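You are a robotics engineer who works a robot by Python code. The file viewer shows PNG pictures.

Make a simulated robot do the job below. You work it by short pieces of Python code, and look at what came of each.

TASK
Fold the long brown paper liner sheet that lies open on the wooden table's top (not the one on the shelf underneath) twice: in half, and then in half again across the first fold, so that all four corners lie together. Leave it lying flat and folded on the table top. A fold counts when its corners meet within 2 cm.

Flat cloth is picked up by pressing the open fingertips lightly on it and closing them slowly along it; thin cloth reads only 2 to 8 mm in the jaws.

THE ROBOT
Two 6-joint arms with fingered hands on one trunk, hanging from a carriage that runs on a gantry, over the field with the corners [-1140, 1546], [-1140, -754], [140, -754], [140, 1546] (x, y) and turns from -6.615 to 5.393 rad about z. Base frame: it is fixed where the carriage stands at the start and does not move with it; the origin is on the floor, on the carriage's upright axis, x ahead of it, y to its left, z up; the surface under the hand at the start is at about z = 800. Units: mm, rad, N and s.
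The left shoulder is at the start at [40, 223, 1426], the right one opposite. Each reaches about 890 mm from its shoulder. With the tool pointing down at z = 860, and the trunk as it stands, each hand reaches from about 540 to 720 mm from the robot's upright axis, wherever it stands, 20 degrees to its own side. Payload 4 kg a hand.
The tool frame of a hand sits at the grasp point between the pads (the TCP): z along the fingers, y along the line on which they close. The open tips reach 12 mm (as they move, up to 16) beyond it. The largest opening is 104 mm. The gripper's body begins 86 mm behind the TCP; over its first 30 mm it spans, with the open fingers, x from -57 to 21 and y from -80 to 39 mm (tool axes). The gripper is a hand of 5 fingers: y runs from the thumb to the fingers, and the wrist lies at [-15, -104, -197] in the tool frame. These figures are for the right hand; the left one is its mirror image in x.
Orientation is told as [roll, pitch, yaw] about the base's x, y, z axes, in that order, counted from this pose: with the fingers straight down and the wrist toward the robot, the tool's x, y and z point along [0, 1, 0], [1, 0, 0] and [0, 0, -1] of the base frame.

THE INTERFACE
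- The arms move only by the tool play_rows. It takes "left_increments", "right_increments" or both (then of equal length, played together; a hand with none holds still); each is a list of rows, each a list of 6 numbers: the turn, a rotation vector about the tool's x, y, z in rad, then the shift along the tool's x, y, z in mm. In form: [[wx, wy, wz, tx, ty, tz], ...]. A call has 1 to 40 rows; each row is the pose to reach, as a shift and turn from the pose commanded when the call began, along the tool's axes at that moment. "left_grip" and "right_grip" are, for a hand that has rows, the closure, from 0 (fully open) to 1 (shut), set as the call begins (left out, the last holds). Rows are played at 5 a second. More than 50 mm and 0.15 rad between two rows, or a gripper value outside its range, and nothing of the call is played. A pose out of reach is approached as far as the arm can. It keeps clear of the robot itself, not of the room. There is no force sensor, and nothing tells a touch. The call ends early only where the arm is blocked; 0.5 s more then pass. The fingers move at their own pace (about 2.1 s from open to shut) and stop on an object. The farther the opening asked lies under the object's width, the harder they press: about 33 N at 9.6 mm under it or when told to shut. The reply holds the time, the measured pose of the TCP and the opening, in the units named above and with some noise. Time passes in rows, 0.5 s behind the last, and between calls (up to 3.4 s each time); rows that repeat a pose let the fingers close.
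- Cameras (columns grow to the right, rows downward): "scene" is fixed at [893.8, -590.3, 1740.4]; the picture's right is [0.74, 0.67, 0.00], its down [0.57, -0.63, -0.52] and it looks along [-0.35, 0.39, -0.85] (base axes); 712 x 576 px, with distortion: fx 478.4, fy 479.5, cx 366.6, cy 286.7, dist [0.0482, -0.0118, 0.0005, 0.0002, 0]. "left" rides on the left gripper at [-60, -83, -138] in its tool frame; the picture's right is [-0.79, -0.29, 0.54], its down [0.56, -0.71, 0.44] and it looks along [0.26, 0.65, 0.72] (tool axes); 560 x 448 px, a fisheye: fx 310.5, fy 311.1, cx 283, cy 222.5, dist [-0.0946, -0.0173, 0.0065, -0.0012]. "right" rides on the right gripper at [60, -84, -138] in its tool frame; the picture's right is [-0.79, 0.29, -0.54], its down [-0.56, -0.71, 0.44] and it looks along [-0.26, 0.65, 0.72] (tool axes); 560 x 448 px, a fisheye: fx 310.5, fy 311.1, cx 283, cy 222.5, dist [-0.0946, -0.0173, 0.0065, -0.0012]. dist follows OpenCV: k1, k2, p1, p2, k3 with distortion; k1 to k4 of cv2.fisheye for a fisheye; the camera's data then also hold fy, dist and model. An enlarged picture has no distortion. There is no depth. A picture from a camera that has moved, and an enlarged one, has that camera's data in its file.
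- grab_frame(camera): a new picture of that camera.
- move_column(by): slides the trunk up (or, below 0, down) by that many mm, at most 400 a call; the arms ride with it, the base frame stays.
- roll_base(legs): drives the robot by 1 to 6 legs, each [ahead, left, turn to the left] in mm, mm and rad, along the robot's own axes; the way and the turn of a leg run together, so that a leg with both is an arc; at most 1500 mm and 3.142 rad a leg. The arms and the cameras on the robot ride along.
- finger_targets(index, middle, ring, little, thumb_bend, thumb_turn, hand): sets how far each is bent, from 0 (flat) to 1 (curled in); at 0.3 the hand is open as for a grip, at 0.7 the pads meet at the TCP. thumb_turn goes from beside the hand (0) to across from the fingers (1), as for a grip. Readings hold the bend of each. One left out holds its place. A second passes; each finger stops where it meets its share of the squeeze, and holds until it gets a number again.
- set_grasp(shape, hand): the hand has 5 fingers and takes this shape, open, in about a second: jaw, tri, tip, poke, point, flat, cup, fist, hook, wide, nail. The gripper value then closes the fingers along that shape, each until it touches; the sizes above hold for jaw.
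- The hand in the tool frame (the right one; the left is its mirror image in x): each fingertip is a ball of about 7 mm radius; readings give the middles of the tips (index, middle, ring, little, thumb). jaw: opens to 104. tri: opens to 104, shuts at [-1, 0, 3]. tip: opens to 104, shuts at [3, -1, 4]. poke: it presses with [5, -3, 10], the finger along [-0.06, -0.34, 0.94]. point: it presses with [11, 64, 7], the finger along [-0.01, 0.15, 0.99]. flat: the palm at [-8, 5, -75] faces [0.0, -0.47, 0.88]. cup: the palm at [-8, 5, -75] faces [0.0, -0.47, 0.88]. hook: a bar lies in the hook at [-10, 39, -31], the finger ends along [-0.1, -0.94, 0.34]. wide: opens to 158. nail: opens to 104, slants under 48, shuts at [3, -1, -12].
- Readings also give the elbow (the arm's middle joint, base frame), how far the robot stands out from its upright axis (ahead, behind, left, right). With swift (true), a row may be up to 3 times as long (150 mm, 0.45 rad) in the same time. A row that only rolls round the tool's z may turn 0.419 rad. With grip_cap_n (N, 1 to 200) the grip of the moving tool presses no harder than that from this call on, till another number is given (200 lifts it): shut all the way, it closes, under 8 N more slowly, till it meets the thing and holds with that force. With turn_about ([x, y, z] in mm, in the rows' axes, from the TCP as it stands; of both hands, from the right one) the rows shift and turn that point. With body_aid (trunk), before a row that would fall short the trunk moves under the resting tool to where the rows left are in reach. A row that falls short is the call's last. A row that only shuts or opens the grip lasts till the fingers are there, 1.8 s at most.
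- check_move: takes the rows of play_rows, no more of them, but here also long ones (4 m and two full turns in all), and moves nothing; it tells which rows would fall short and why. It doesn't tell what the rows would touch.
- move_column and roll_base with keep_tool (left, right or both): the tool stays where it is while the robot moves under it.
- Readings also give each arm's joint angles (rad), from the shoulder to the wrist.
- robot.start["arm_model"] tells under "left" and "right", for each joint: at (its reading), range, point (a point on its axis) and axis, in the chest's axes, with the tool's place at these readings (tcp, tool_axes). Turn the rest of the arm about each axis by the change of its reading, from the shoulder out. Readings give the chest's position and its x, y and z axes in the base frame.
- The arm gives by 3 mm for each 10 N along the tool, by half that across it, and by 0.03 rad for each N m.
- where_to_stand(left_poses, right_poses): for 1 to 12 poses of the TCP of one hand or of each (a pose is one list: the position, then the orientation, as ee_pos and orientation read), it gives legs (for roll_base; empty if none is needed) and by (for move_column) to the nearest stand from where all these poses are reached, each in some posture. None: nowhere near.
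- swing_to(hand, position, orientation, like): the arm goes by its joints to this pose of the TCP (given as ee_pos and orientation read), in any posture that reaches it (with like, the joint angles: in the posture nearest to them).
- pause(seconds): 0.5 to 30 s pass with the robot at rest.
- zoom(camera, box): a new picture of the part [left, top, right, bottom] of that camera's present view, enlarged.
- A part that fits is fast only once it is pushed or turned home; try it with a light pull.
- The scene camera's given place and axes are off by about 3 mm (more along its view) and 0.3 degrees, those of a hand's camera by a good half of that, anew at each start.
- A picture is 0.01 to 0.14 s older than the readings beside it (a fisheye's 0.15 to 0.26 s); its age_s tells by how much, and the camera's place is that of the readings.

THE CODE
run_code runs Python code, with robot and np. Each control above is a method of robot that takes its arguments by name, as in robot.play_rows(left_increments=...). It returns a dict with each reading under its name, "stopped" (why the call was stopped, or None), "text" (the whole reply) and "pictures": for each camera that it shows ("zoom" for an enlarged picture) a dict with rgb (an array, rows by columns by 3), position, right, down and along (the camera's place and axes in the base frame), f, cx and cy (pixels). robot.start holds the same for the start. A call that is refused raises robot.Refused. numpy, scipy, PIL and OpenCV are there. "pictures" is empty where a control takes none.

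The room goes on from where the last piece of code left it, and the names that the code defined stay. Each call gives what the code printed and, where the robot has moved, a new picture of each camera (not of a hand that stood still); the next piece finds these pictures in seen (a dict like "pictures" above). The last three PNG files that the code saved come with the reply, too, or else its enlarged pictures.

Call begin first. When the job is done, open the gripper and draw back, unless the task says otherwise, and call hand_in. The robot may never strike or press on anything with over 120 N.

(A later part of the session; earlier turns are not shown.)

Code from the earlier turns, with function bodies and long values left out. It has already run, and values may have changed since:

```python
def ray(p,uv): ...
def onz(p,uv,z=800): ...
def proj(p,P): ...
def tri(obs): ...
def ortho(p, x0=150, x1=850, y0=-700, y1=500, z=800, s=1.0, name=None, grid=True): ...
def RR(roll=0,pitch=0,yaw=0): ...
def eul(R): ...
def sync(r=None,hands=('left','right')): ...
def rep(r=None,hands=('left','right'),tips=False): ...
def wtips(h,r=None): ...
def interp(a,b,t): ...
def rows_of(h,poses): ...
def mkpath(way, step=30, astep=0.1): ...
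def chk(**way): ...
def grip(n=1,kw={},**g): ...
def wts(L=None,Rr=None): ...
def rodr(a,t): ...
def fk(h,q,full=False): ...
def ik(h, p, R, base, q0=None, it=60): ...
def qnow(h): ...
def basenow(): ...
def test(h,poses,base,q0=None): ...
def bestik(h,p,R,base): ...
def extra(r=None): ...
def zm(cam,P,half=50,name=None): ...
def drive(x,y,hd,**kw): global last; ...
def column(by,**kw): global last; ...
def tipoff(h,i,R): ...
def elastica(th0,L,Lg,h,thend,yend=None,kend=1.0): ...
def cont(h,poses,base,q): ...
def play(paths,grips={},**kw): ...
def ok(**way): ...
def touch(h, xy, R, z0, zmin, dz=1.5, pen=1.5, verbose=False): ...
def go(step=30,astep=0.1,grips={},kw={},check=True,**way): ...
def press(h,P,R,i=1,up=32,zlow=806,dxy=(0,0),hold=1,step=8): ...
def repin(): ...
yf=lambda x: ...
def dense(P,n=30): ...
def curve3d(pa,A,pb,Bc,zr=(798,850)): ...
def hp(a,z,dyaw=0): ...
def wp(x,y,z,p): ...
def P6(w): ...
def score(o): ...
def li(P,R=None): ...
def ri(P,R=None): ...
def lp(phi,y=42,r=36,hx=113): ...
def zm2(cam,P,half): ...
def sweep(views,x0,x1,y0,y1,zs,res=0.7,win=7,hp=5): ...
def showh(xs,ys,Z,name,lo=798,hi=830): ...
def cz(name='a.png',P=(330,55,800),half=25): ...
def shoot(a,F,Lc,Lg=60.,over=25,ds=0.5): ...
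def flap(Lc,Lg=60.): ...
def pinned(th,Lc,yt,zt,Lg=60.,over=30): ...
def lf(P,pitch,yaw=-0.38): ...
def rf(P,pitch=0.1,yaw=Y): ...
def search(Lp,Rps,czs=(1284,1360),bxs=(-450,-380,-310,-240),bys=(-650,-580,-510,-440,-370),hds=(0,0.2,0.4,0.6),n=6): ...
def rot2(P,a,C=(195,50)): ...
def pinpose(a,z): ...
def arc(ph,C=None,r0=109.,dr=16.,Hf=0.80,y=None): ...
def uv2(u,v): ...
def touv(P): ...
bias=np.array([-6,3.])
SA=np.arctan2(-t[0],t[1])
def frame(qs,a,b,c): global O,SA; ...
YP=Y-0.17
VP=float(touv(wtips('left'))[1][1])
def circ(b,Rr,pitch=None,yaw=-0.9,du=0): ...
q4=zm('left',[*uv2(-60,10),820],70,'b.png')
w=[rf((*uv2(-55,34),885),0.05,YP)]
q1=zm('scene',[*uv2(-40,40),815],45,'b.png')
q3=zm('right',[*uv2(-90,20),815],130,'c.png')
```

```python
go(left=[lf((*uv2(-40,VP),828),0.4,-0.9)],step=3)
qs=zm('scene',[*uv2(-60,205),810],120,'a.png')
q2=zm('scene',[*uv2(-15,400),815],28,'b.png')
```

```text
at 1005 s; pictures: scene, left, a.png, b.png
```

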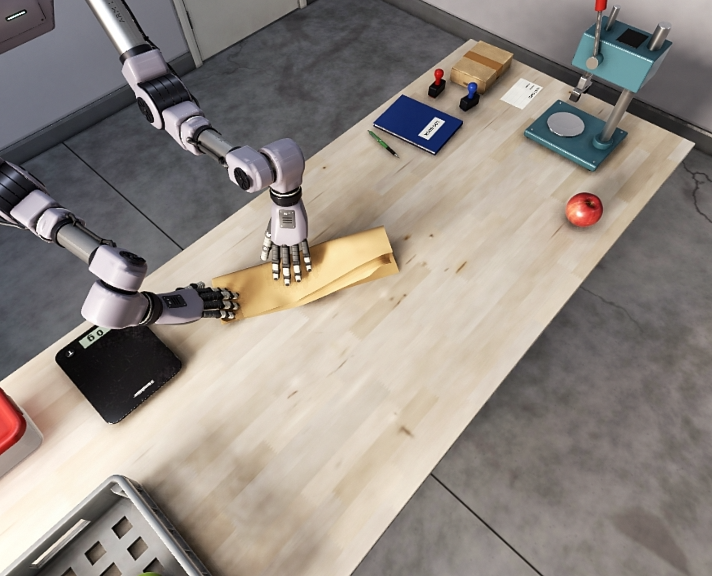

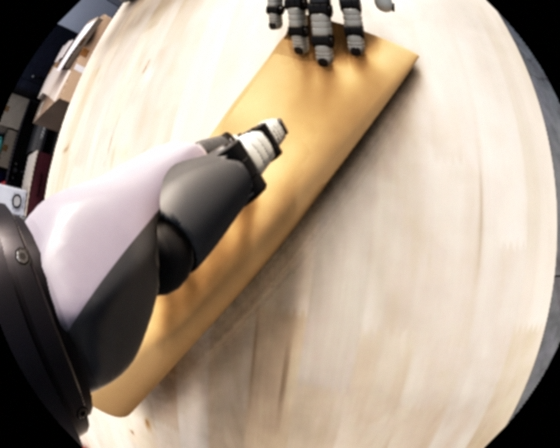

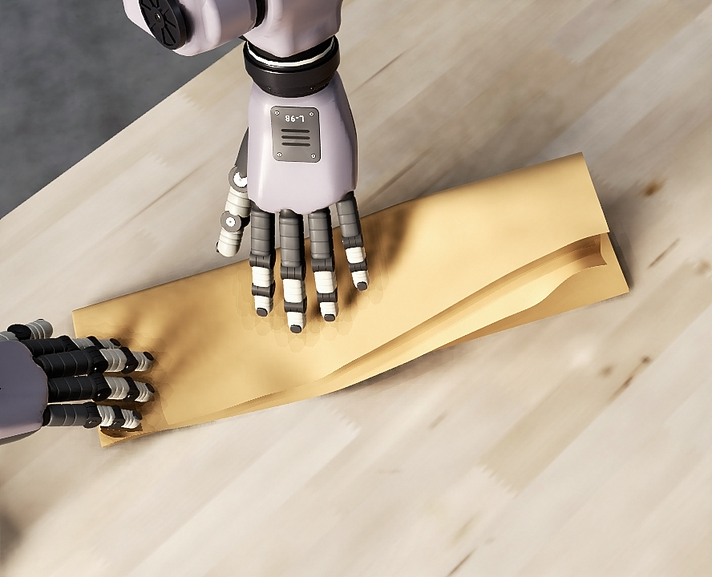

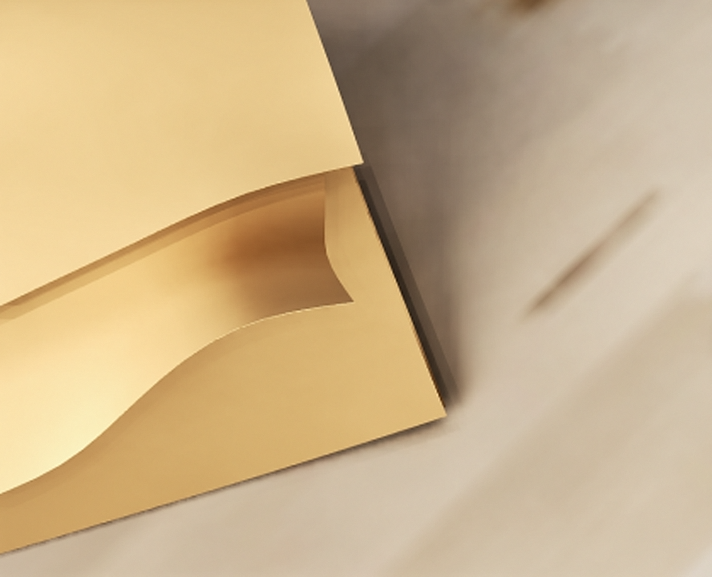

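```python
go(left=[lf((*uv2(-45,VP),845),0.4,-0.9)],step=5)
last=robot.finger_targets(ring=0.055,hand='left'); 
print(touv(wtips('left')),wtips('left')[:,2])
qs=zm('scene',[*uv2(-60,205),810],120,'a.png')
w=[lf((*uv2(-78,VP),845),0.45,-0.95),lf((*uv2(-85,VP),810),0.45,-0.95)]
print(ok(left=w))
```

```text
[[-62.1 132.2]
 [-45.4 152.5]
 [-47.7 178.7]
 [-45.5 205.6]
 [-98.  118.8]] [850.2 842.2 846.6 870.  887.5]
every row is in reach
at 1007 s; pictures: scene, left, a.png
```

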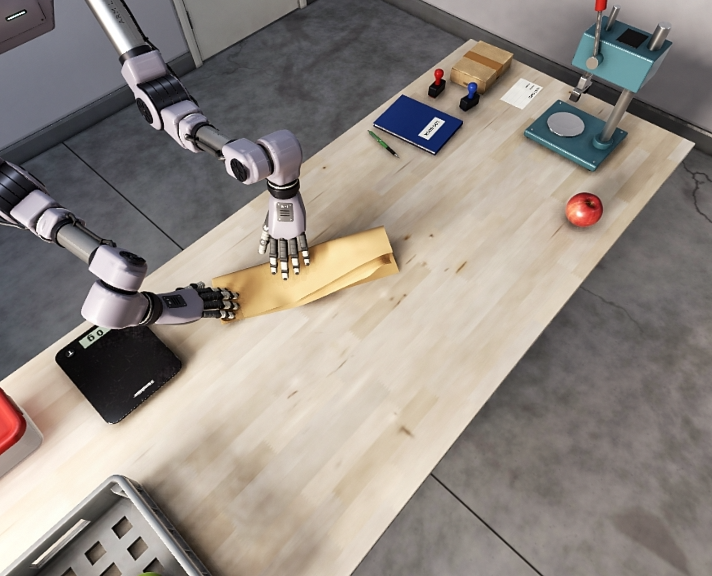

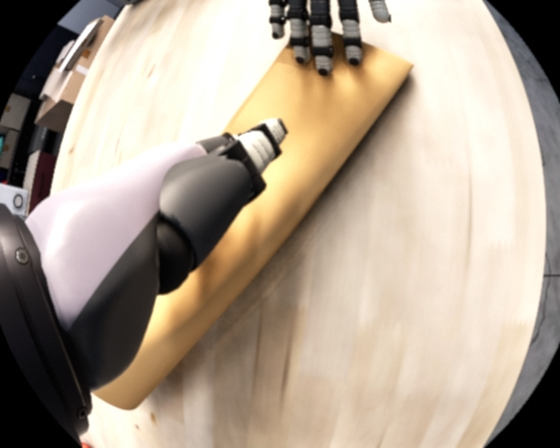

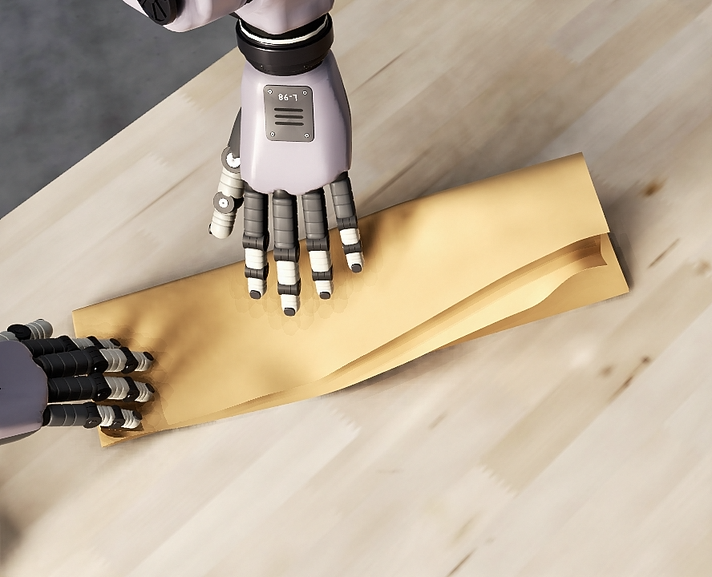

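```python
go(left=[lf((*uv2(-45,200),915),0.3,-0.7)],step=15)
last=robot.set_grasp(shape='jaw',hand='left')
print(last['left_fingertips'],last['left_bend'])
RC=RR(-0.03,0.25,SA-0.03)
print((np.array(last['left_fingertips'])@RC.T).round(1))
def lj(u,v,z,R=None):
    R=RC if R is None else R
    return (np.array([*uv2(u,v),z])-tipoff('left',1,R),R)
for v in (100,130,160,200,250,300,350,390):
    print(v,ok(left=[lj(-85,v,850),lj(-108,v,808)])[:110])
qs=zm('scene',[*uv2(-60,205),810],120,'a.png')
qa=zm('left',[*uv2(-80,250),820],150,'b.png')
```

```text
[[-10.6, 60.6, 1.4], [9.9, 60.8, 2.4], [30.9, 61.5, -0.4], [55.1, 56.8, -19.0], [-8.8, -51.9, 4.7]] [0.29, 0.29, 0.28, 0.27, 0.33, 0.92]
[[ 45.1 -38.7 -16. ]
 [ 55.3 -20.9 -17.7]
 [ 66.9  -3.3 -15.7]
 [ 79.3  18.2   2.7]
 [-48.9  18.2   8.5]]
100 left hand would fall short: row 1, 2 (row 1: the arm would meet the robot's body; short by 37.0 mm and 0.052 r
130 left hand would fall short: row 1, 2 (row 1: the arm would meet the robot's body; short by 3.0 mm and 0.0 rad;
160 every row is in reach
200 every row is in reach
250 every row is in reach
300 every row is in reach
350 every row is in reach
390 left hand would fall short: row 1, 2 (row 1: the arm is stretched; short by 31.0 mm and 0.035 rad; the last po
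at 1010 s; pictures: scene, left, a.png, b.png
```

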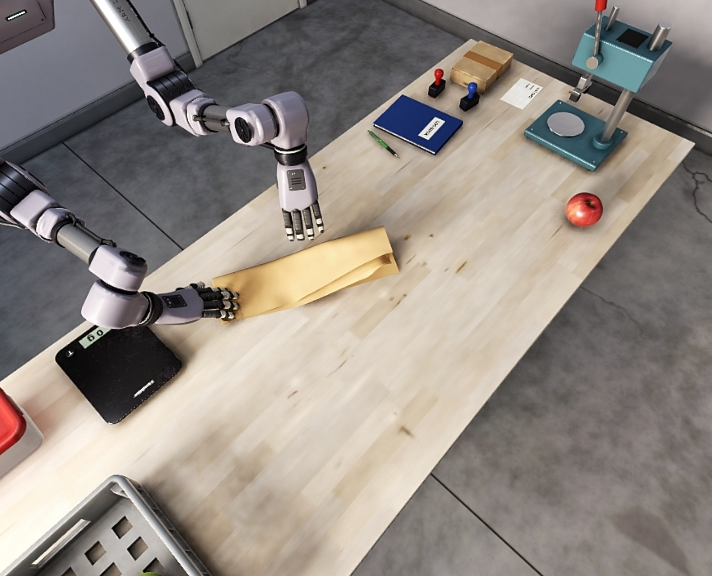

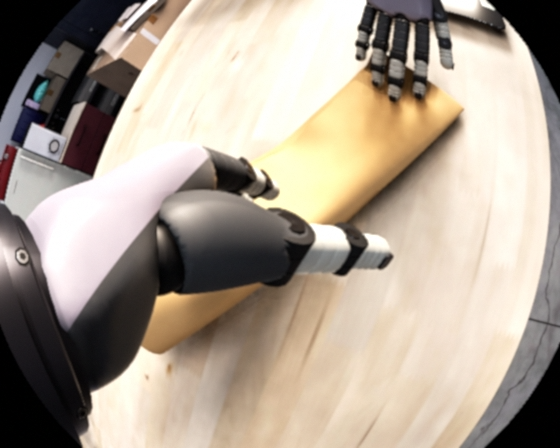

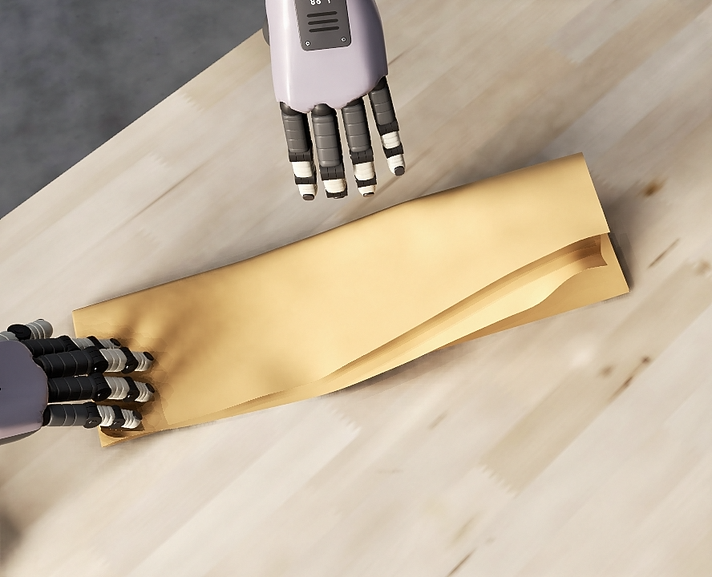

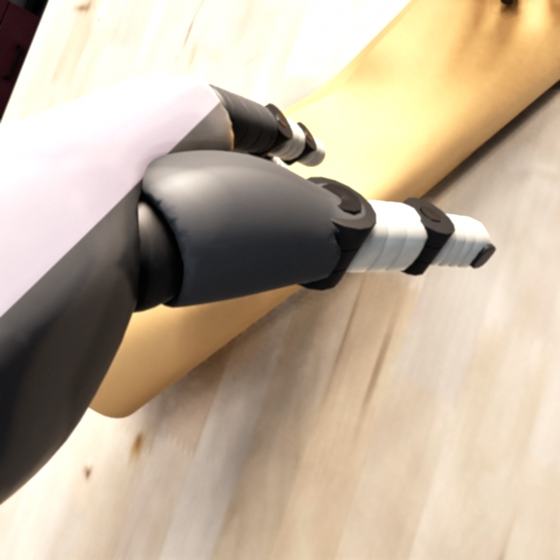

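```python
def lpress(u,v,drift=6,top=850,zlow=809,hold=1,R=None):
    cur=touv(wtips('left')[1]); z=wtips('left')[1][2]
    w=[]
    if z<top-3: go(left=[lj(cur[0]+3,cur[1],top,R)],step=10)
    go(left=[lj(u+drift,v,top,R)],step=20)
    path=mkpath({'left':[lj(u,v,814,R)]},6)['left']+[lj(u,v,(814+zlow)/2,R)]+[lj(u,v,zlow,R)]*hold
    play({'left':path})
    t=wtips('left'); print('press',u,v,'tips z',t[:3,2],'uv',touv(t[1]))
lpress(-85,165,top=865)
qs=zm('scene',[*uv2(-60,205),810],120,'a.png')
```

```text
press -85 165 tips z [812.7 810.6 813.3] uv [-83.5 164.1]
at 1014 s; pictures: scene, left, a.png
```

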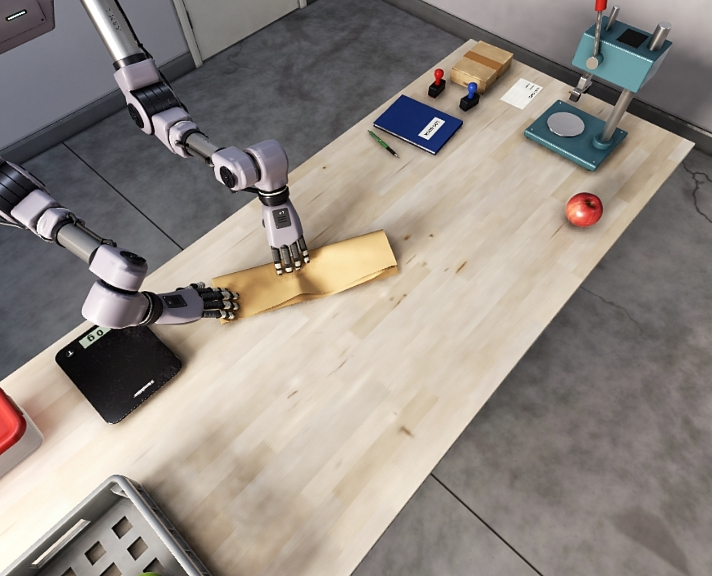

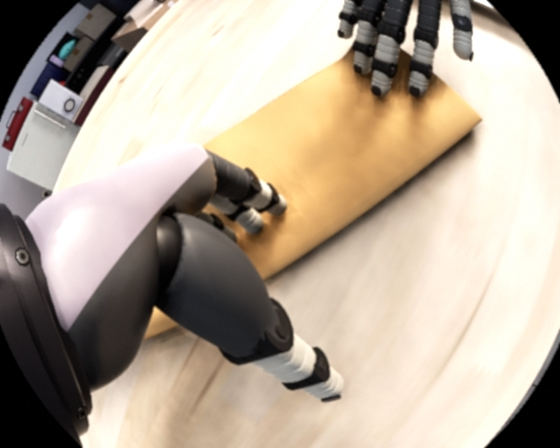

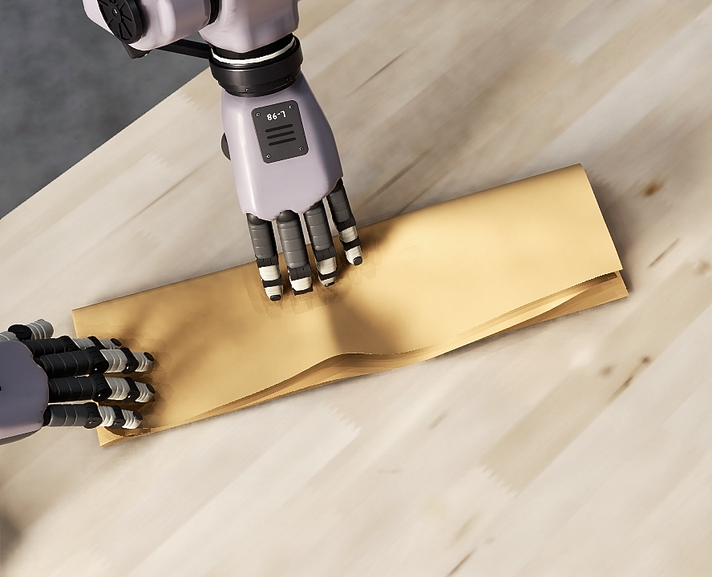

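```python
go(right=[rf((*uv2(-55,30),860),0.05,YP)],step=6)
go(right=[rf((*uv2(-40,-50),880),0.05,YP)],step=20)
qs=zm('scene',[*uv2(-60,205),810],120,'a.png')
q3=zm('right',[*uv2(-70,30),815],110,'c.png')
qa=zm('left',[*uv2(-90,40),815],110,'b.png')
```

```text
at 1019 s; pictures: scene, right, a.png, c.png, b.png
```

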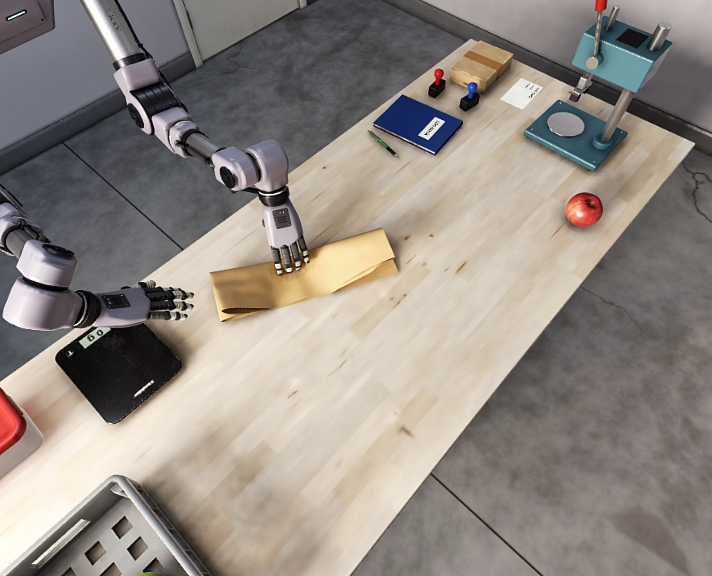

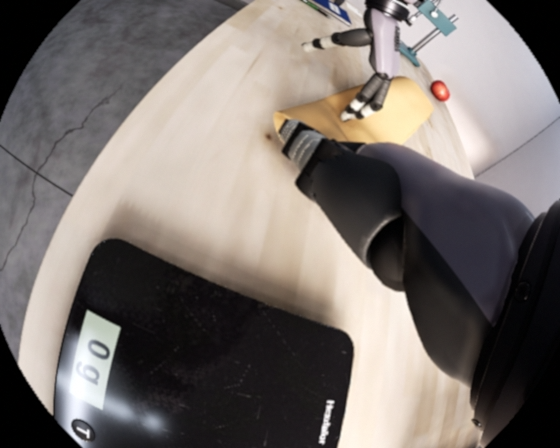

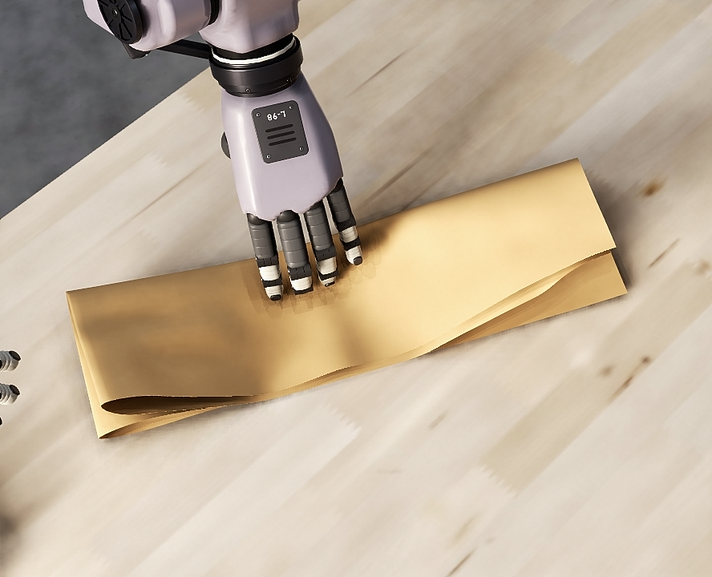

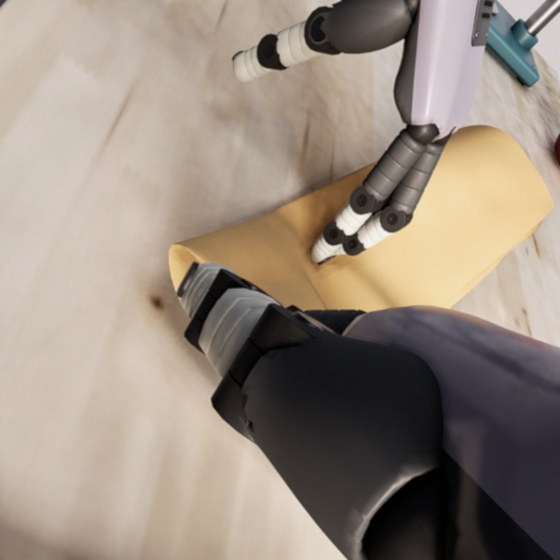

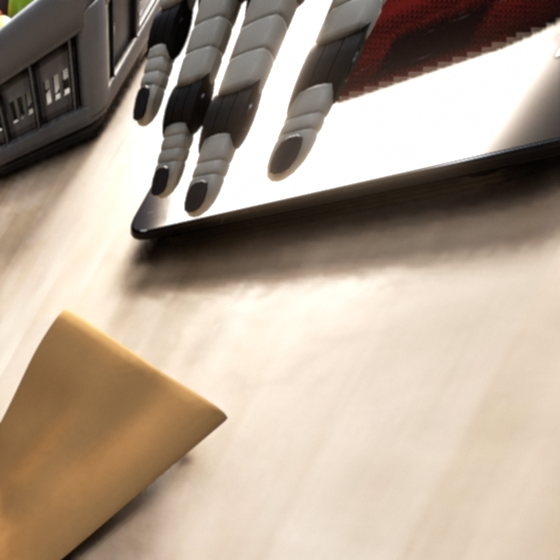

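```python
X,e=tri([(q3,(171,245)),(qa,(227,416))]); print(X,touv(X),e)
X,e=tri([(qs,(102,406)),(qa,(66,312))]); print('flap corner',X,touv(X),e)
print(touv(onz(qs,[(99,438)],810)[0][:2]+bias),touv(onz(qs,[(626,293)],802)[0][:2]+bias))
def rpress(u,v,drift=4,top=850,zlow=809,hold=1,yaw=None,pitch=0.05):
    yaw=YP if yaw is None else yaw
    cur=touv(wtips('right')[1]); z=wtips('right')[1][2]
    if z<top-3: go(right=[rf((*uv2(cur[0]+2,cur[1]),top),pitch,yaw)],step=10)
    go(right=[rf((*uv2(u+drift,v),top),pitch,yaw)],step=20)
    P=lambda z: rf((*uv2(u,v),z),pitch,yaw)
    play({'right':mkpath({'right':[P(814)]},6)['right']+[P((814+zlow)/2)]+[P(zlow)]*hold})
    t=wtips('right'); print('press',u,v,'tips z',t[:3,2],'uv',touv(t[:3]).round(0).tolist())
rpress(-68,38,top=880,drift=0)
qs=zm('scene',[*uv2(-60,205),810],120,'a.png')
q3=zm('right',[*uv2(-100,10),815],110,'c.png')
```

```text
[ 225.  -389.4  835.6] [-118.6   -9. ] [0.0580371020579213, 0.058037102057893475]
flap corner [ 340.  -436.7  854.1] [5.1 4.3] [2.056399468375601, 2.0563994683755875]
[-2.6 -7.2] [  1. 406.]
press -68 38 tips z [809.1 810.  809.5] uv [[-87.0, 19.0], [-67.0, 40.0], [-39.0, 35.0]]
at 1027 s; pictures: scene, right, a.png, c.png
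```

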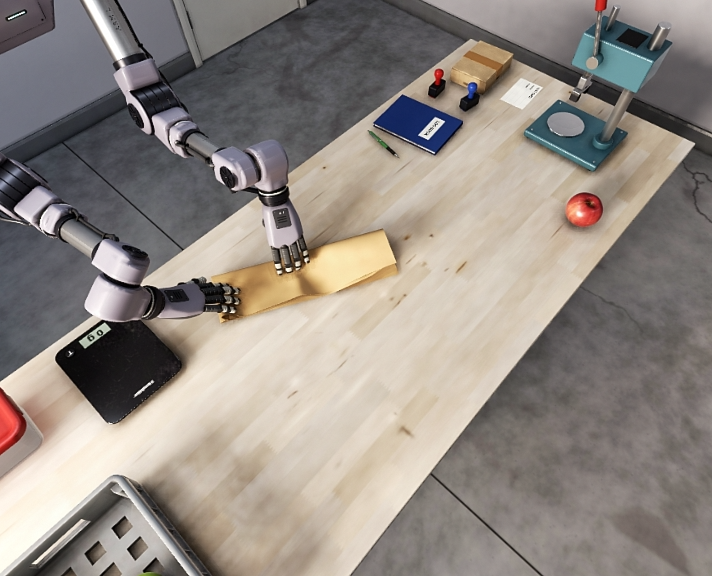

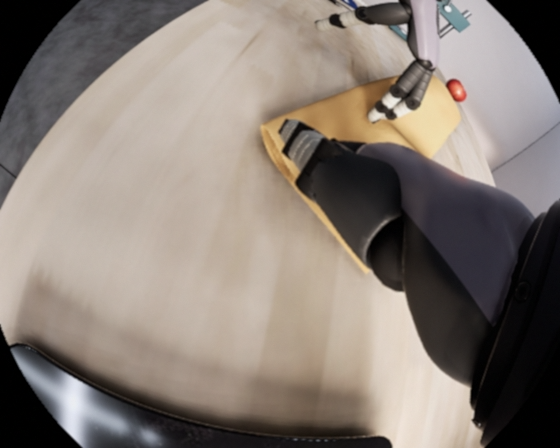

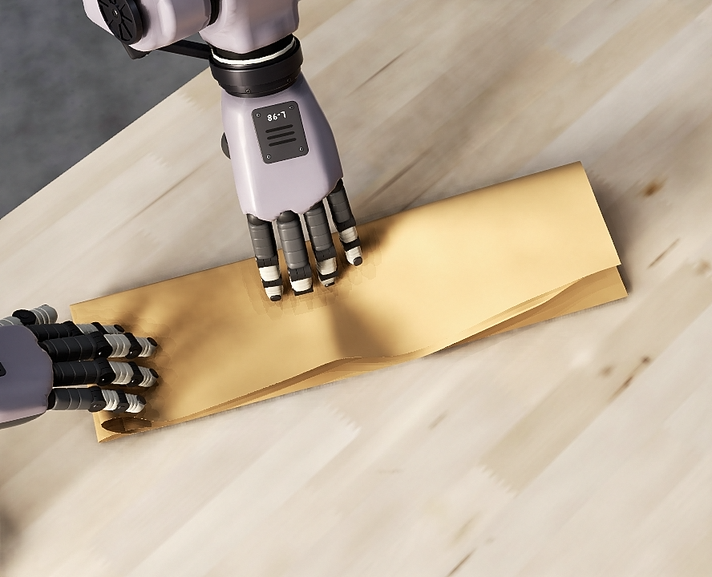

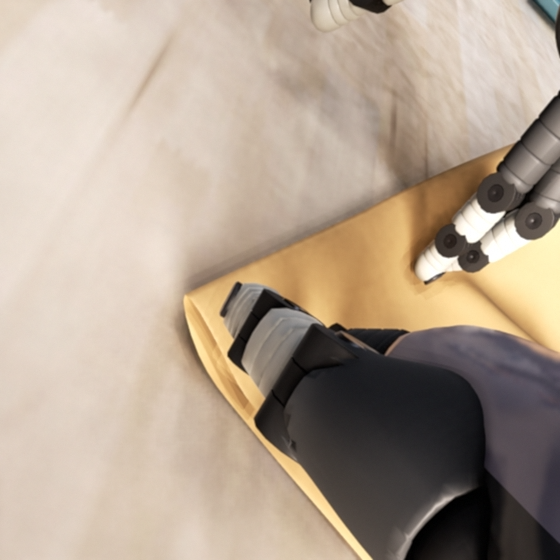

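```python
rpress(-87,30,top=865,drift=2,zlow=807,hold=2)
q3=zm('right',[*uv2(-100,10),815],110,'c.png')
rpress(-88,56,top=850,drift=2,zlow=807.5,hold=2)
rpress(-89,81,top=845,drift=3,zlow=807.5,hold=2)
qs=zm('scene',[*uv2(-60,205),810],120,'a.png')
qa=zm('left',[*uv2(-90,60),815],110,'b.png')
```

```text
press -87 30 tips z [810.3 810.7 810.1] uv [[-105.0, 8.0], [-86.0, 30.0], [-59.0, 26.0]]
right hand would fall short: row 1 (row 1: the arm would meet the robot's body; short by 19.0 mm and 0.0 rad; another posture of the arm reaches the last pose; with body_aid the robot looks for a plac
Traceback (most recent call last):
  File "code195", line 4, in <module>
    rpress(-88,56,top=850,drift=2,zlow=807.5,hold=2)
    ~~~~~~^^^^^^^^^^^^^^^^^^^^^^^^^^^^^^^^^^^^^^^^^^
  File "code194", line 9, in rpress
    go(right=[rf((*uv2(u+drift,v),top),pitch,yaw)],step=20)
    ~~^^^^^^^^^^^^^^^^^^^^^^^^^^^^^^^^^^^^^^^^^^^^^^^^^^^^^
  File "code36", line 6, in go
    if 'every row' not in t: print(t); raise RuntimeError('not in reach')
                                       ^^^^^^^^^^^^^^^^^^^^^^^^^^^^^^^^^^
RuntimeError: not in reach
at 1037 s; pictures: scene, right, c.png
```

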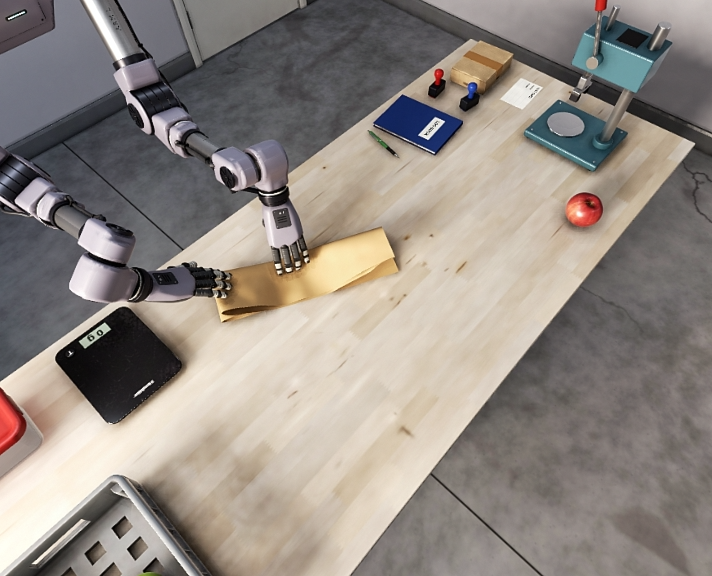

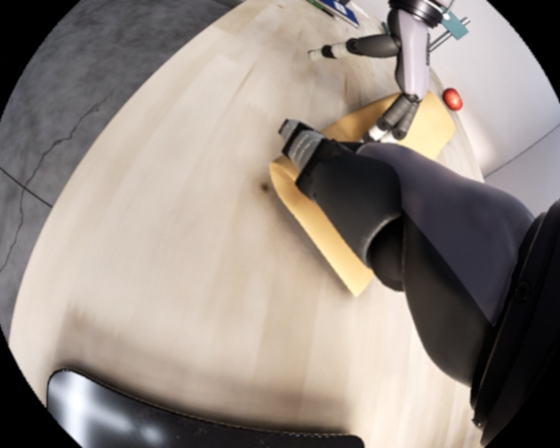

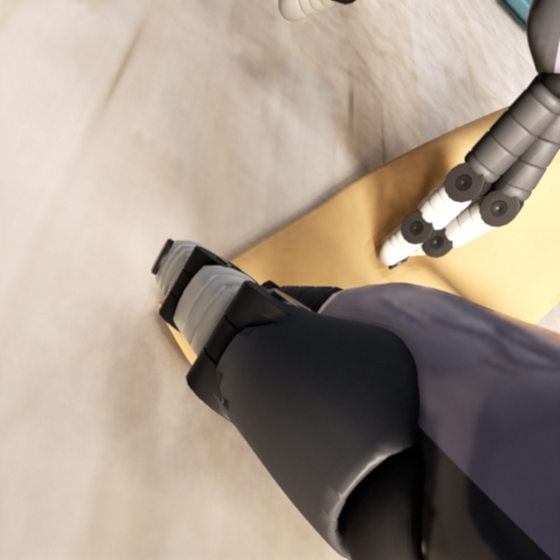

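```python
rpress(-87,30,top=850,drift=2,zlow=809,hold=1)
lpress(-106,163,drift=4,top=845,zlow=806.5,hold=2)
qs=zm('scene',[*uv2(-60,205),810],120,'a.png')
lpress(-88,228,drift=6,top=858,zlow=809,hold=1)
qs=zm('scene',[*uv2(-60,205),810],120,'b.png')
```

```text
press -87 30 tips z [809.1 810.9 810.4] uv [[-106.0, 8.0], [-87.0, 29.0], [-59.0, 25.0]]
press -106 163 tips z [810.  809.6 810.6] uv [-104.2  162. ]
press -88 228 tips z [812.  809.8 812.6] uv [-85.4 227.4]
at 1053 s; pictures: scene, right, left, a.png, b.png
```

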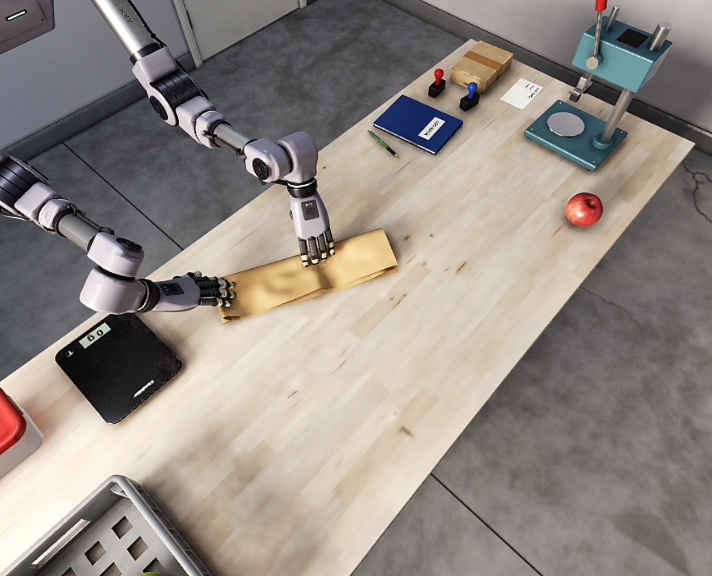

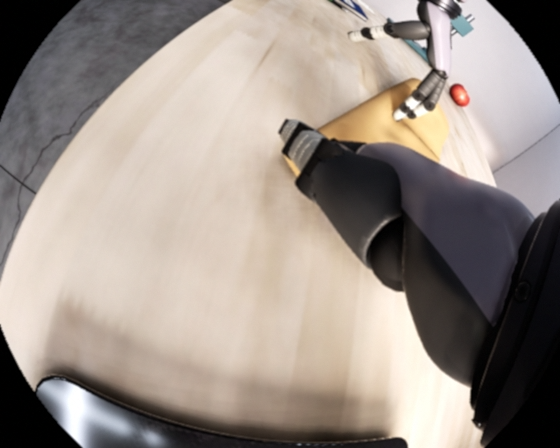

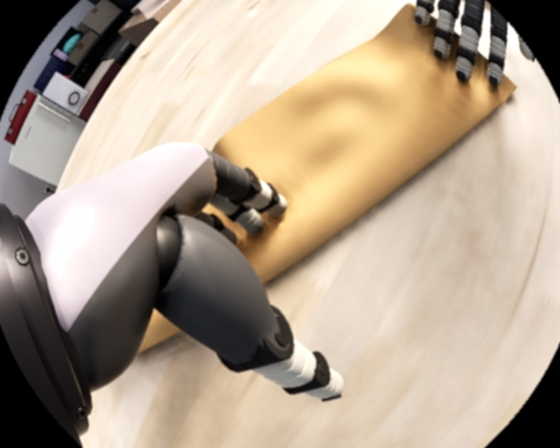

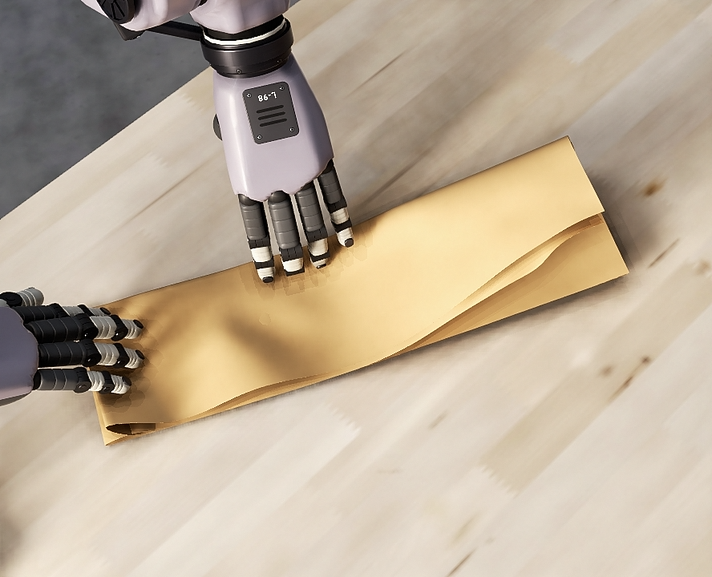

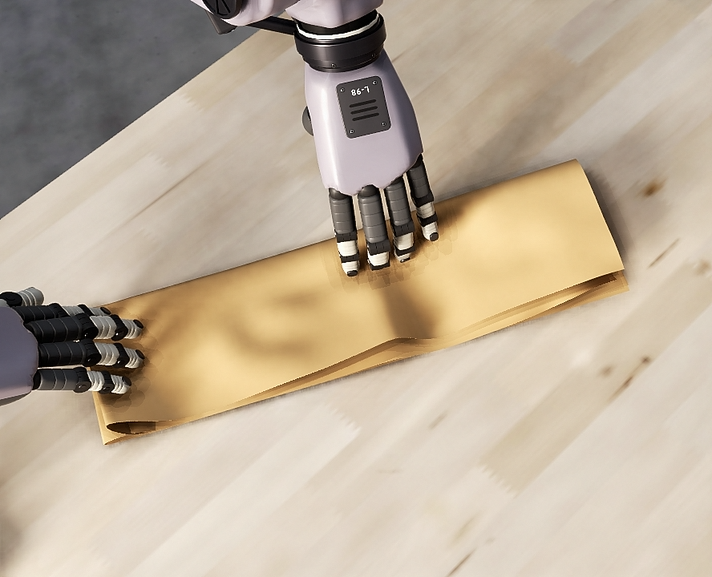

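```python
lpress(-87,290,drift=6,top=860,zlow=809,hold=1)
qs=zm('scene',[*uv2(-60,205),810],120,'a.png')
lpress(-87,350,drift=6,top=860,zlow=809,hold=1)
qs=zm('scene',[*uv2(-60,205),810],120,'b.png')
q2=zm('scene',[*uv2(-15,390),815],28,'c.png')
```

```text
press -87 290 tips z [812.1 809.9 812.7] uv [-86.1 289.4]
EXTRA ['left hand out of reach, approached as far as the arm can: row 5 (row 5: the arm is stretched; short by 7.0 mm and 0.0 rad)']
Traceback (most recent call last):
  File "code197", line 4, in <module>
    lpress(-87,350,drift=6,top=860,zlow=809,hold=1)
    ~~~~~~^^^^^^^^^^^^^^^^^^^^^^^^^^^^^^^^^^^^^^^^^
  File "code192", line 8, in lpress
    play({'left':path})
    ~~~~^^^^^^^^^^^^^^^
  File "code25", line 6, in play
    sync(r,tuple(paths)); raise RuntimeError('fell short')
                          ^^^^^^^^^^^^^^^^^^^^^^^^^^^^^^^^
RuntimeError: fell short
at 1067 s; pictures: scene, left, a.png
```

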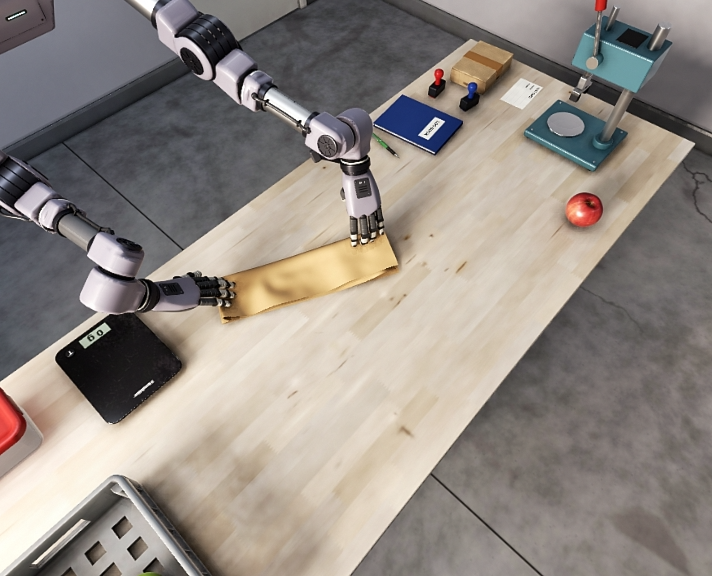

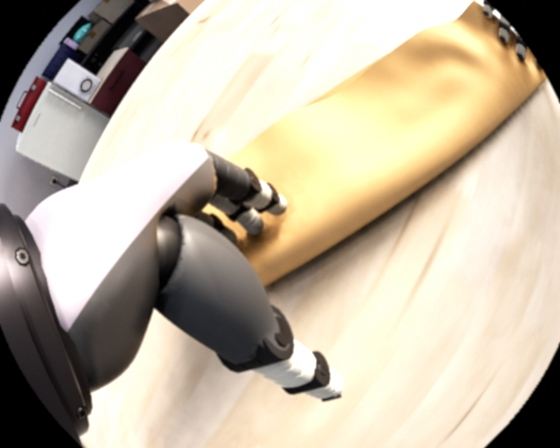

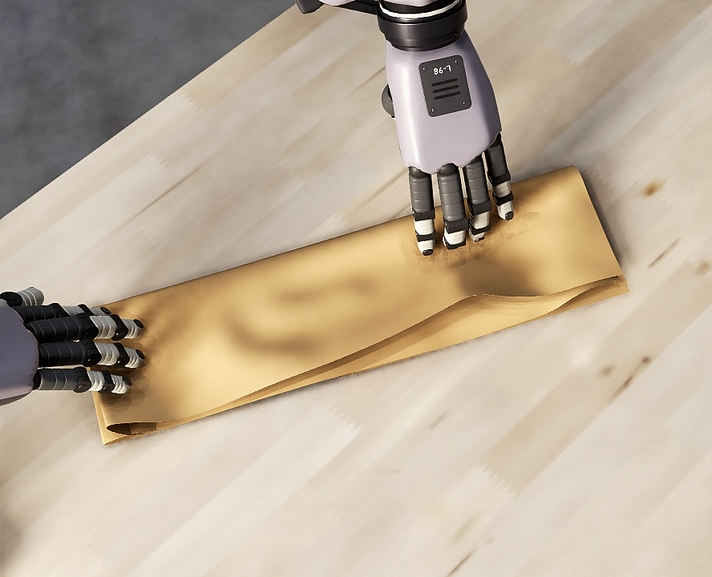

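```python
go(left=[lj(-85,345,850),lj(-85,300,885)],step=10)
drive(-235,-340,0.04,keep_tool='right')
print(touv(wtips('right')[:3]),wtips('right')[:3,2])
for v in (200,230,260,350,385):
    print(v,ok(left=[lj(-85,v,850),lj(-85,v,806),lj(-108,v,806)])[:110])
for v in (60,90,120,150):
    print(v,ok(right=[rf((*uv2(-88,v),850),0.05,YP),rf((*uv2(-88,v),806),0.05,YP)])[:110])
qs=zm('scene',[*uv2(-60,205),810],120,'a.png')
q2=zm('scene',[*uv2(-15,390),815],28,'c.png')
```

```text
base [-241.7, -341.6, 0.035] [-237.8, -343.8, 1317.2] None
[[-105.5    8.4]
 [ -86.2   28.7]
 [ -58.3   25.7]] [811.3 812.1 812.3]
200 left hand would fall short: row 1, 2, 3 (row 1: the arm would meet the robot's body; short by 18.0 mm and 0.0 
230 every row is in reach
260 every row is in reach
350 every row is in reach
385 every row is in reach
60 every row is in reach
90 every row is in reach
120 right hand would fall short: row 1, 2 (row 1: the arm would meet the robot's body; short by 29.0 mm and 0.0 ra
150 right hand would fall short: row 1, 2 (row 1: the arm would meet the robot's body; short by 57.0 mm and 0.0 ra
at 1076 s; pictures: scene, left, a.png, c.png
```

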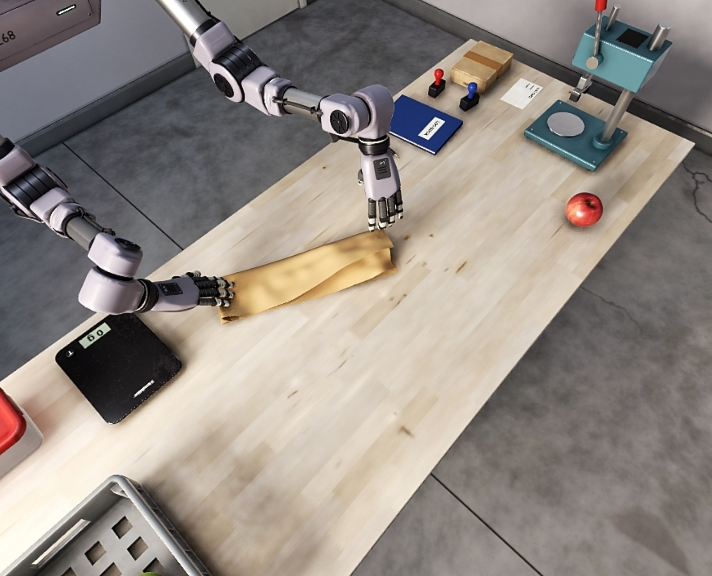

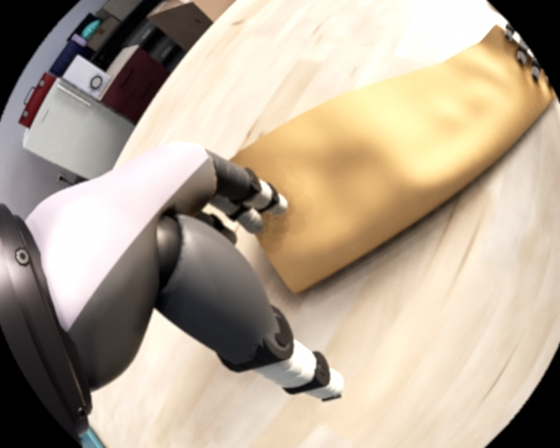

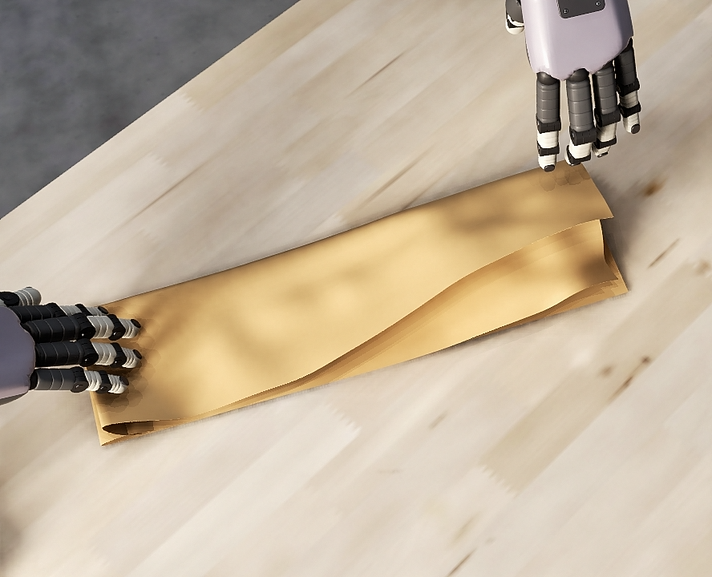

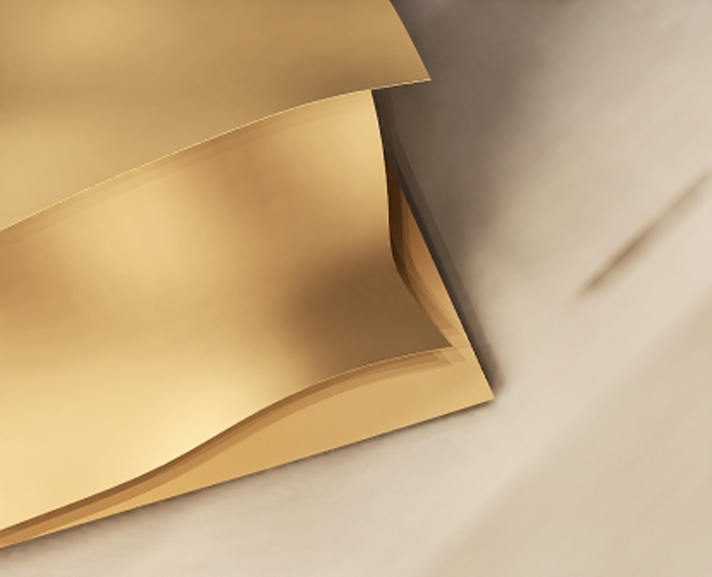

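```python
go(left=[lj(-100,380,890),lj(-100,300,875)],step=15)
lpress(-106,232,drift=4,top=855,zlow=806.5,hold=2)
lpress(-106,285,drift=4,top=850,zlow=806.5,hold=2)
qs=zm('scene',[*uv2(-60,205),810],120,'a.png')
lpress(-106,335,drift=4,top=850,zlow=806.5,hold=2)
lpress(-106,378,drift=4,top=850,zlow=806.5,hold=2)
qs=zm('scene',[*uv2(-60,205),810],120,'b.png')
q2=zm('scene',[*uv2(-15,390),815],28,'c.png')
```

```text
press -106 232 tips z [810.3 808.8 810.9] uv [-103.8  234.3]
press -106 285 tips z [812.1 808.8 812.7] uv [-103.4  287.2]
press -106 335 tips z [810.7 808.9 811.4] uv [-106.3  335.3]
press -106 378 tips z [811.3 809.7 812.2] uv [-105.6  378.9]
at 1102 s; pictures: scene, left, a.png, b.png, c.png
```

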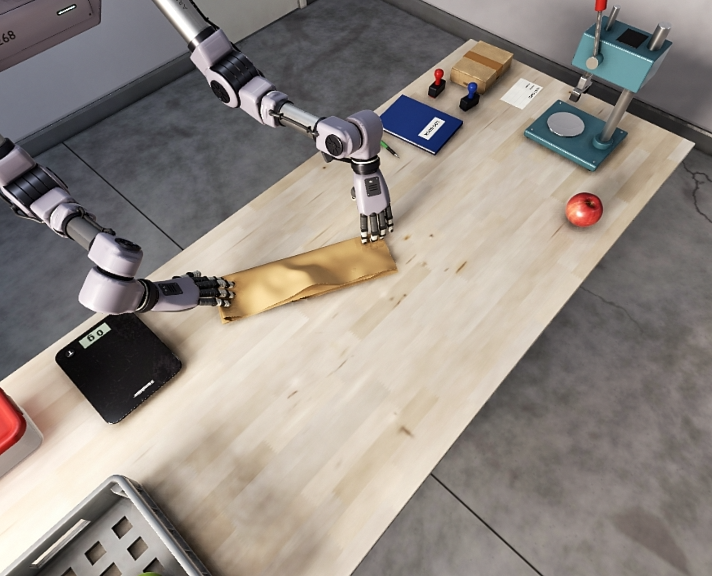

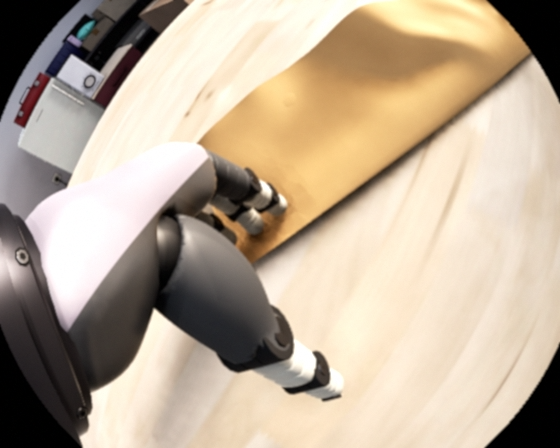

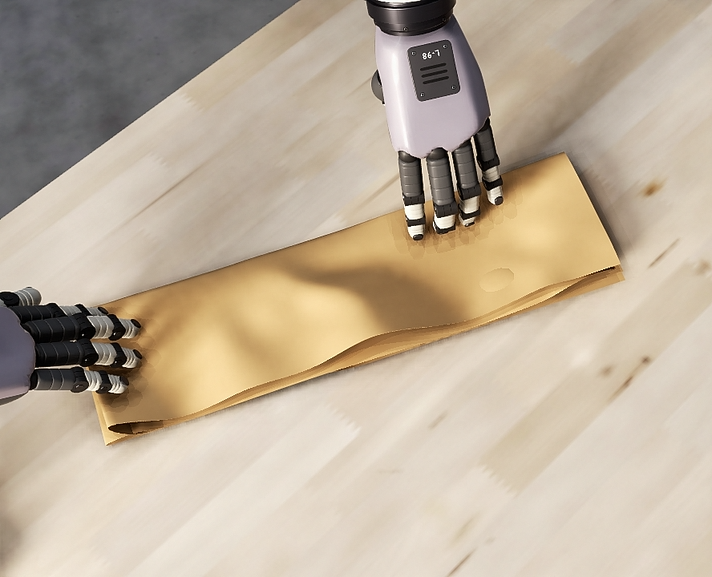

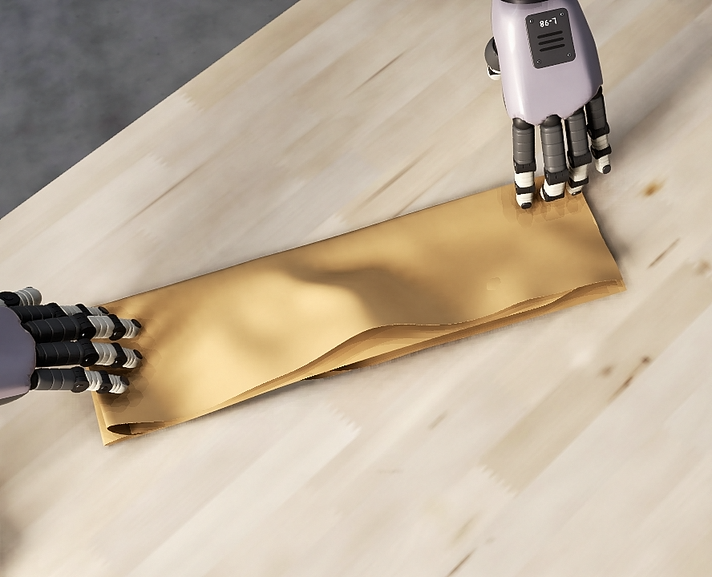

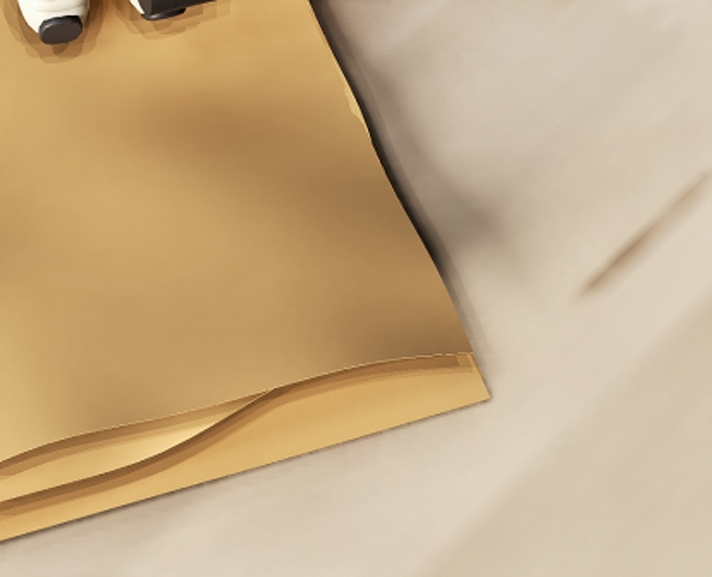

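```python
go(left=[lj(-106,378,809.5)],step=3)
go(right=[rf((*uv2(-85,30),870),0.05,YP)],step=6)
go(right=[rf((*uv2(-20,-40),890),0.05,YP)],step=20)
qs=zm('scene',[*uv2(-60,205),810],120,'a.png')
qa=zm('left',[*uv2(-80,130),815],90,'b.png')
q3=zm('right',[*uv2(-100,100),815],110,'c.png')
```

```text
at 1111 s; pictures: scene, right, a.png, b.png, c.png
```

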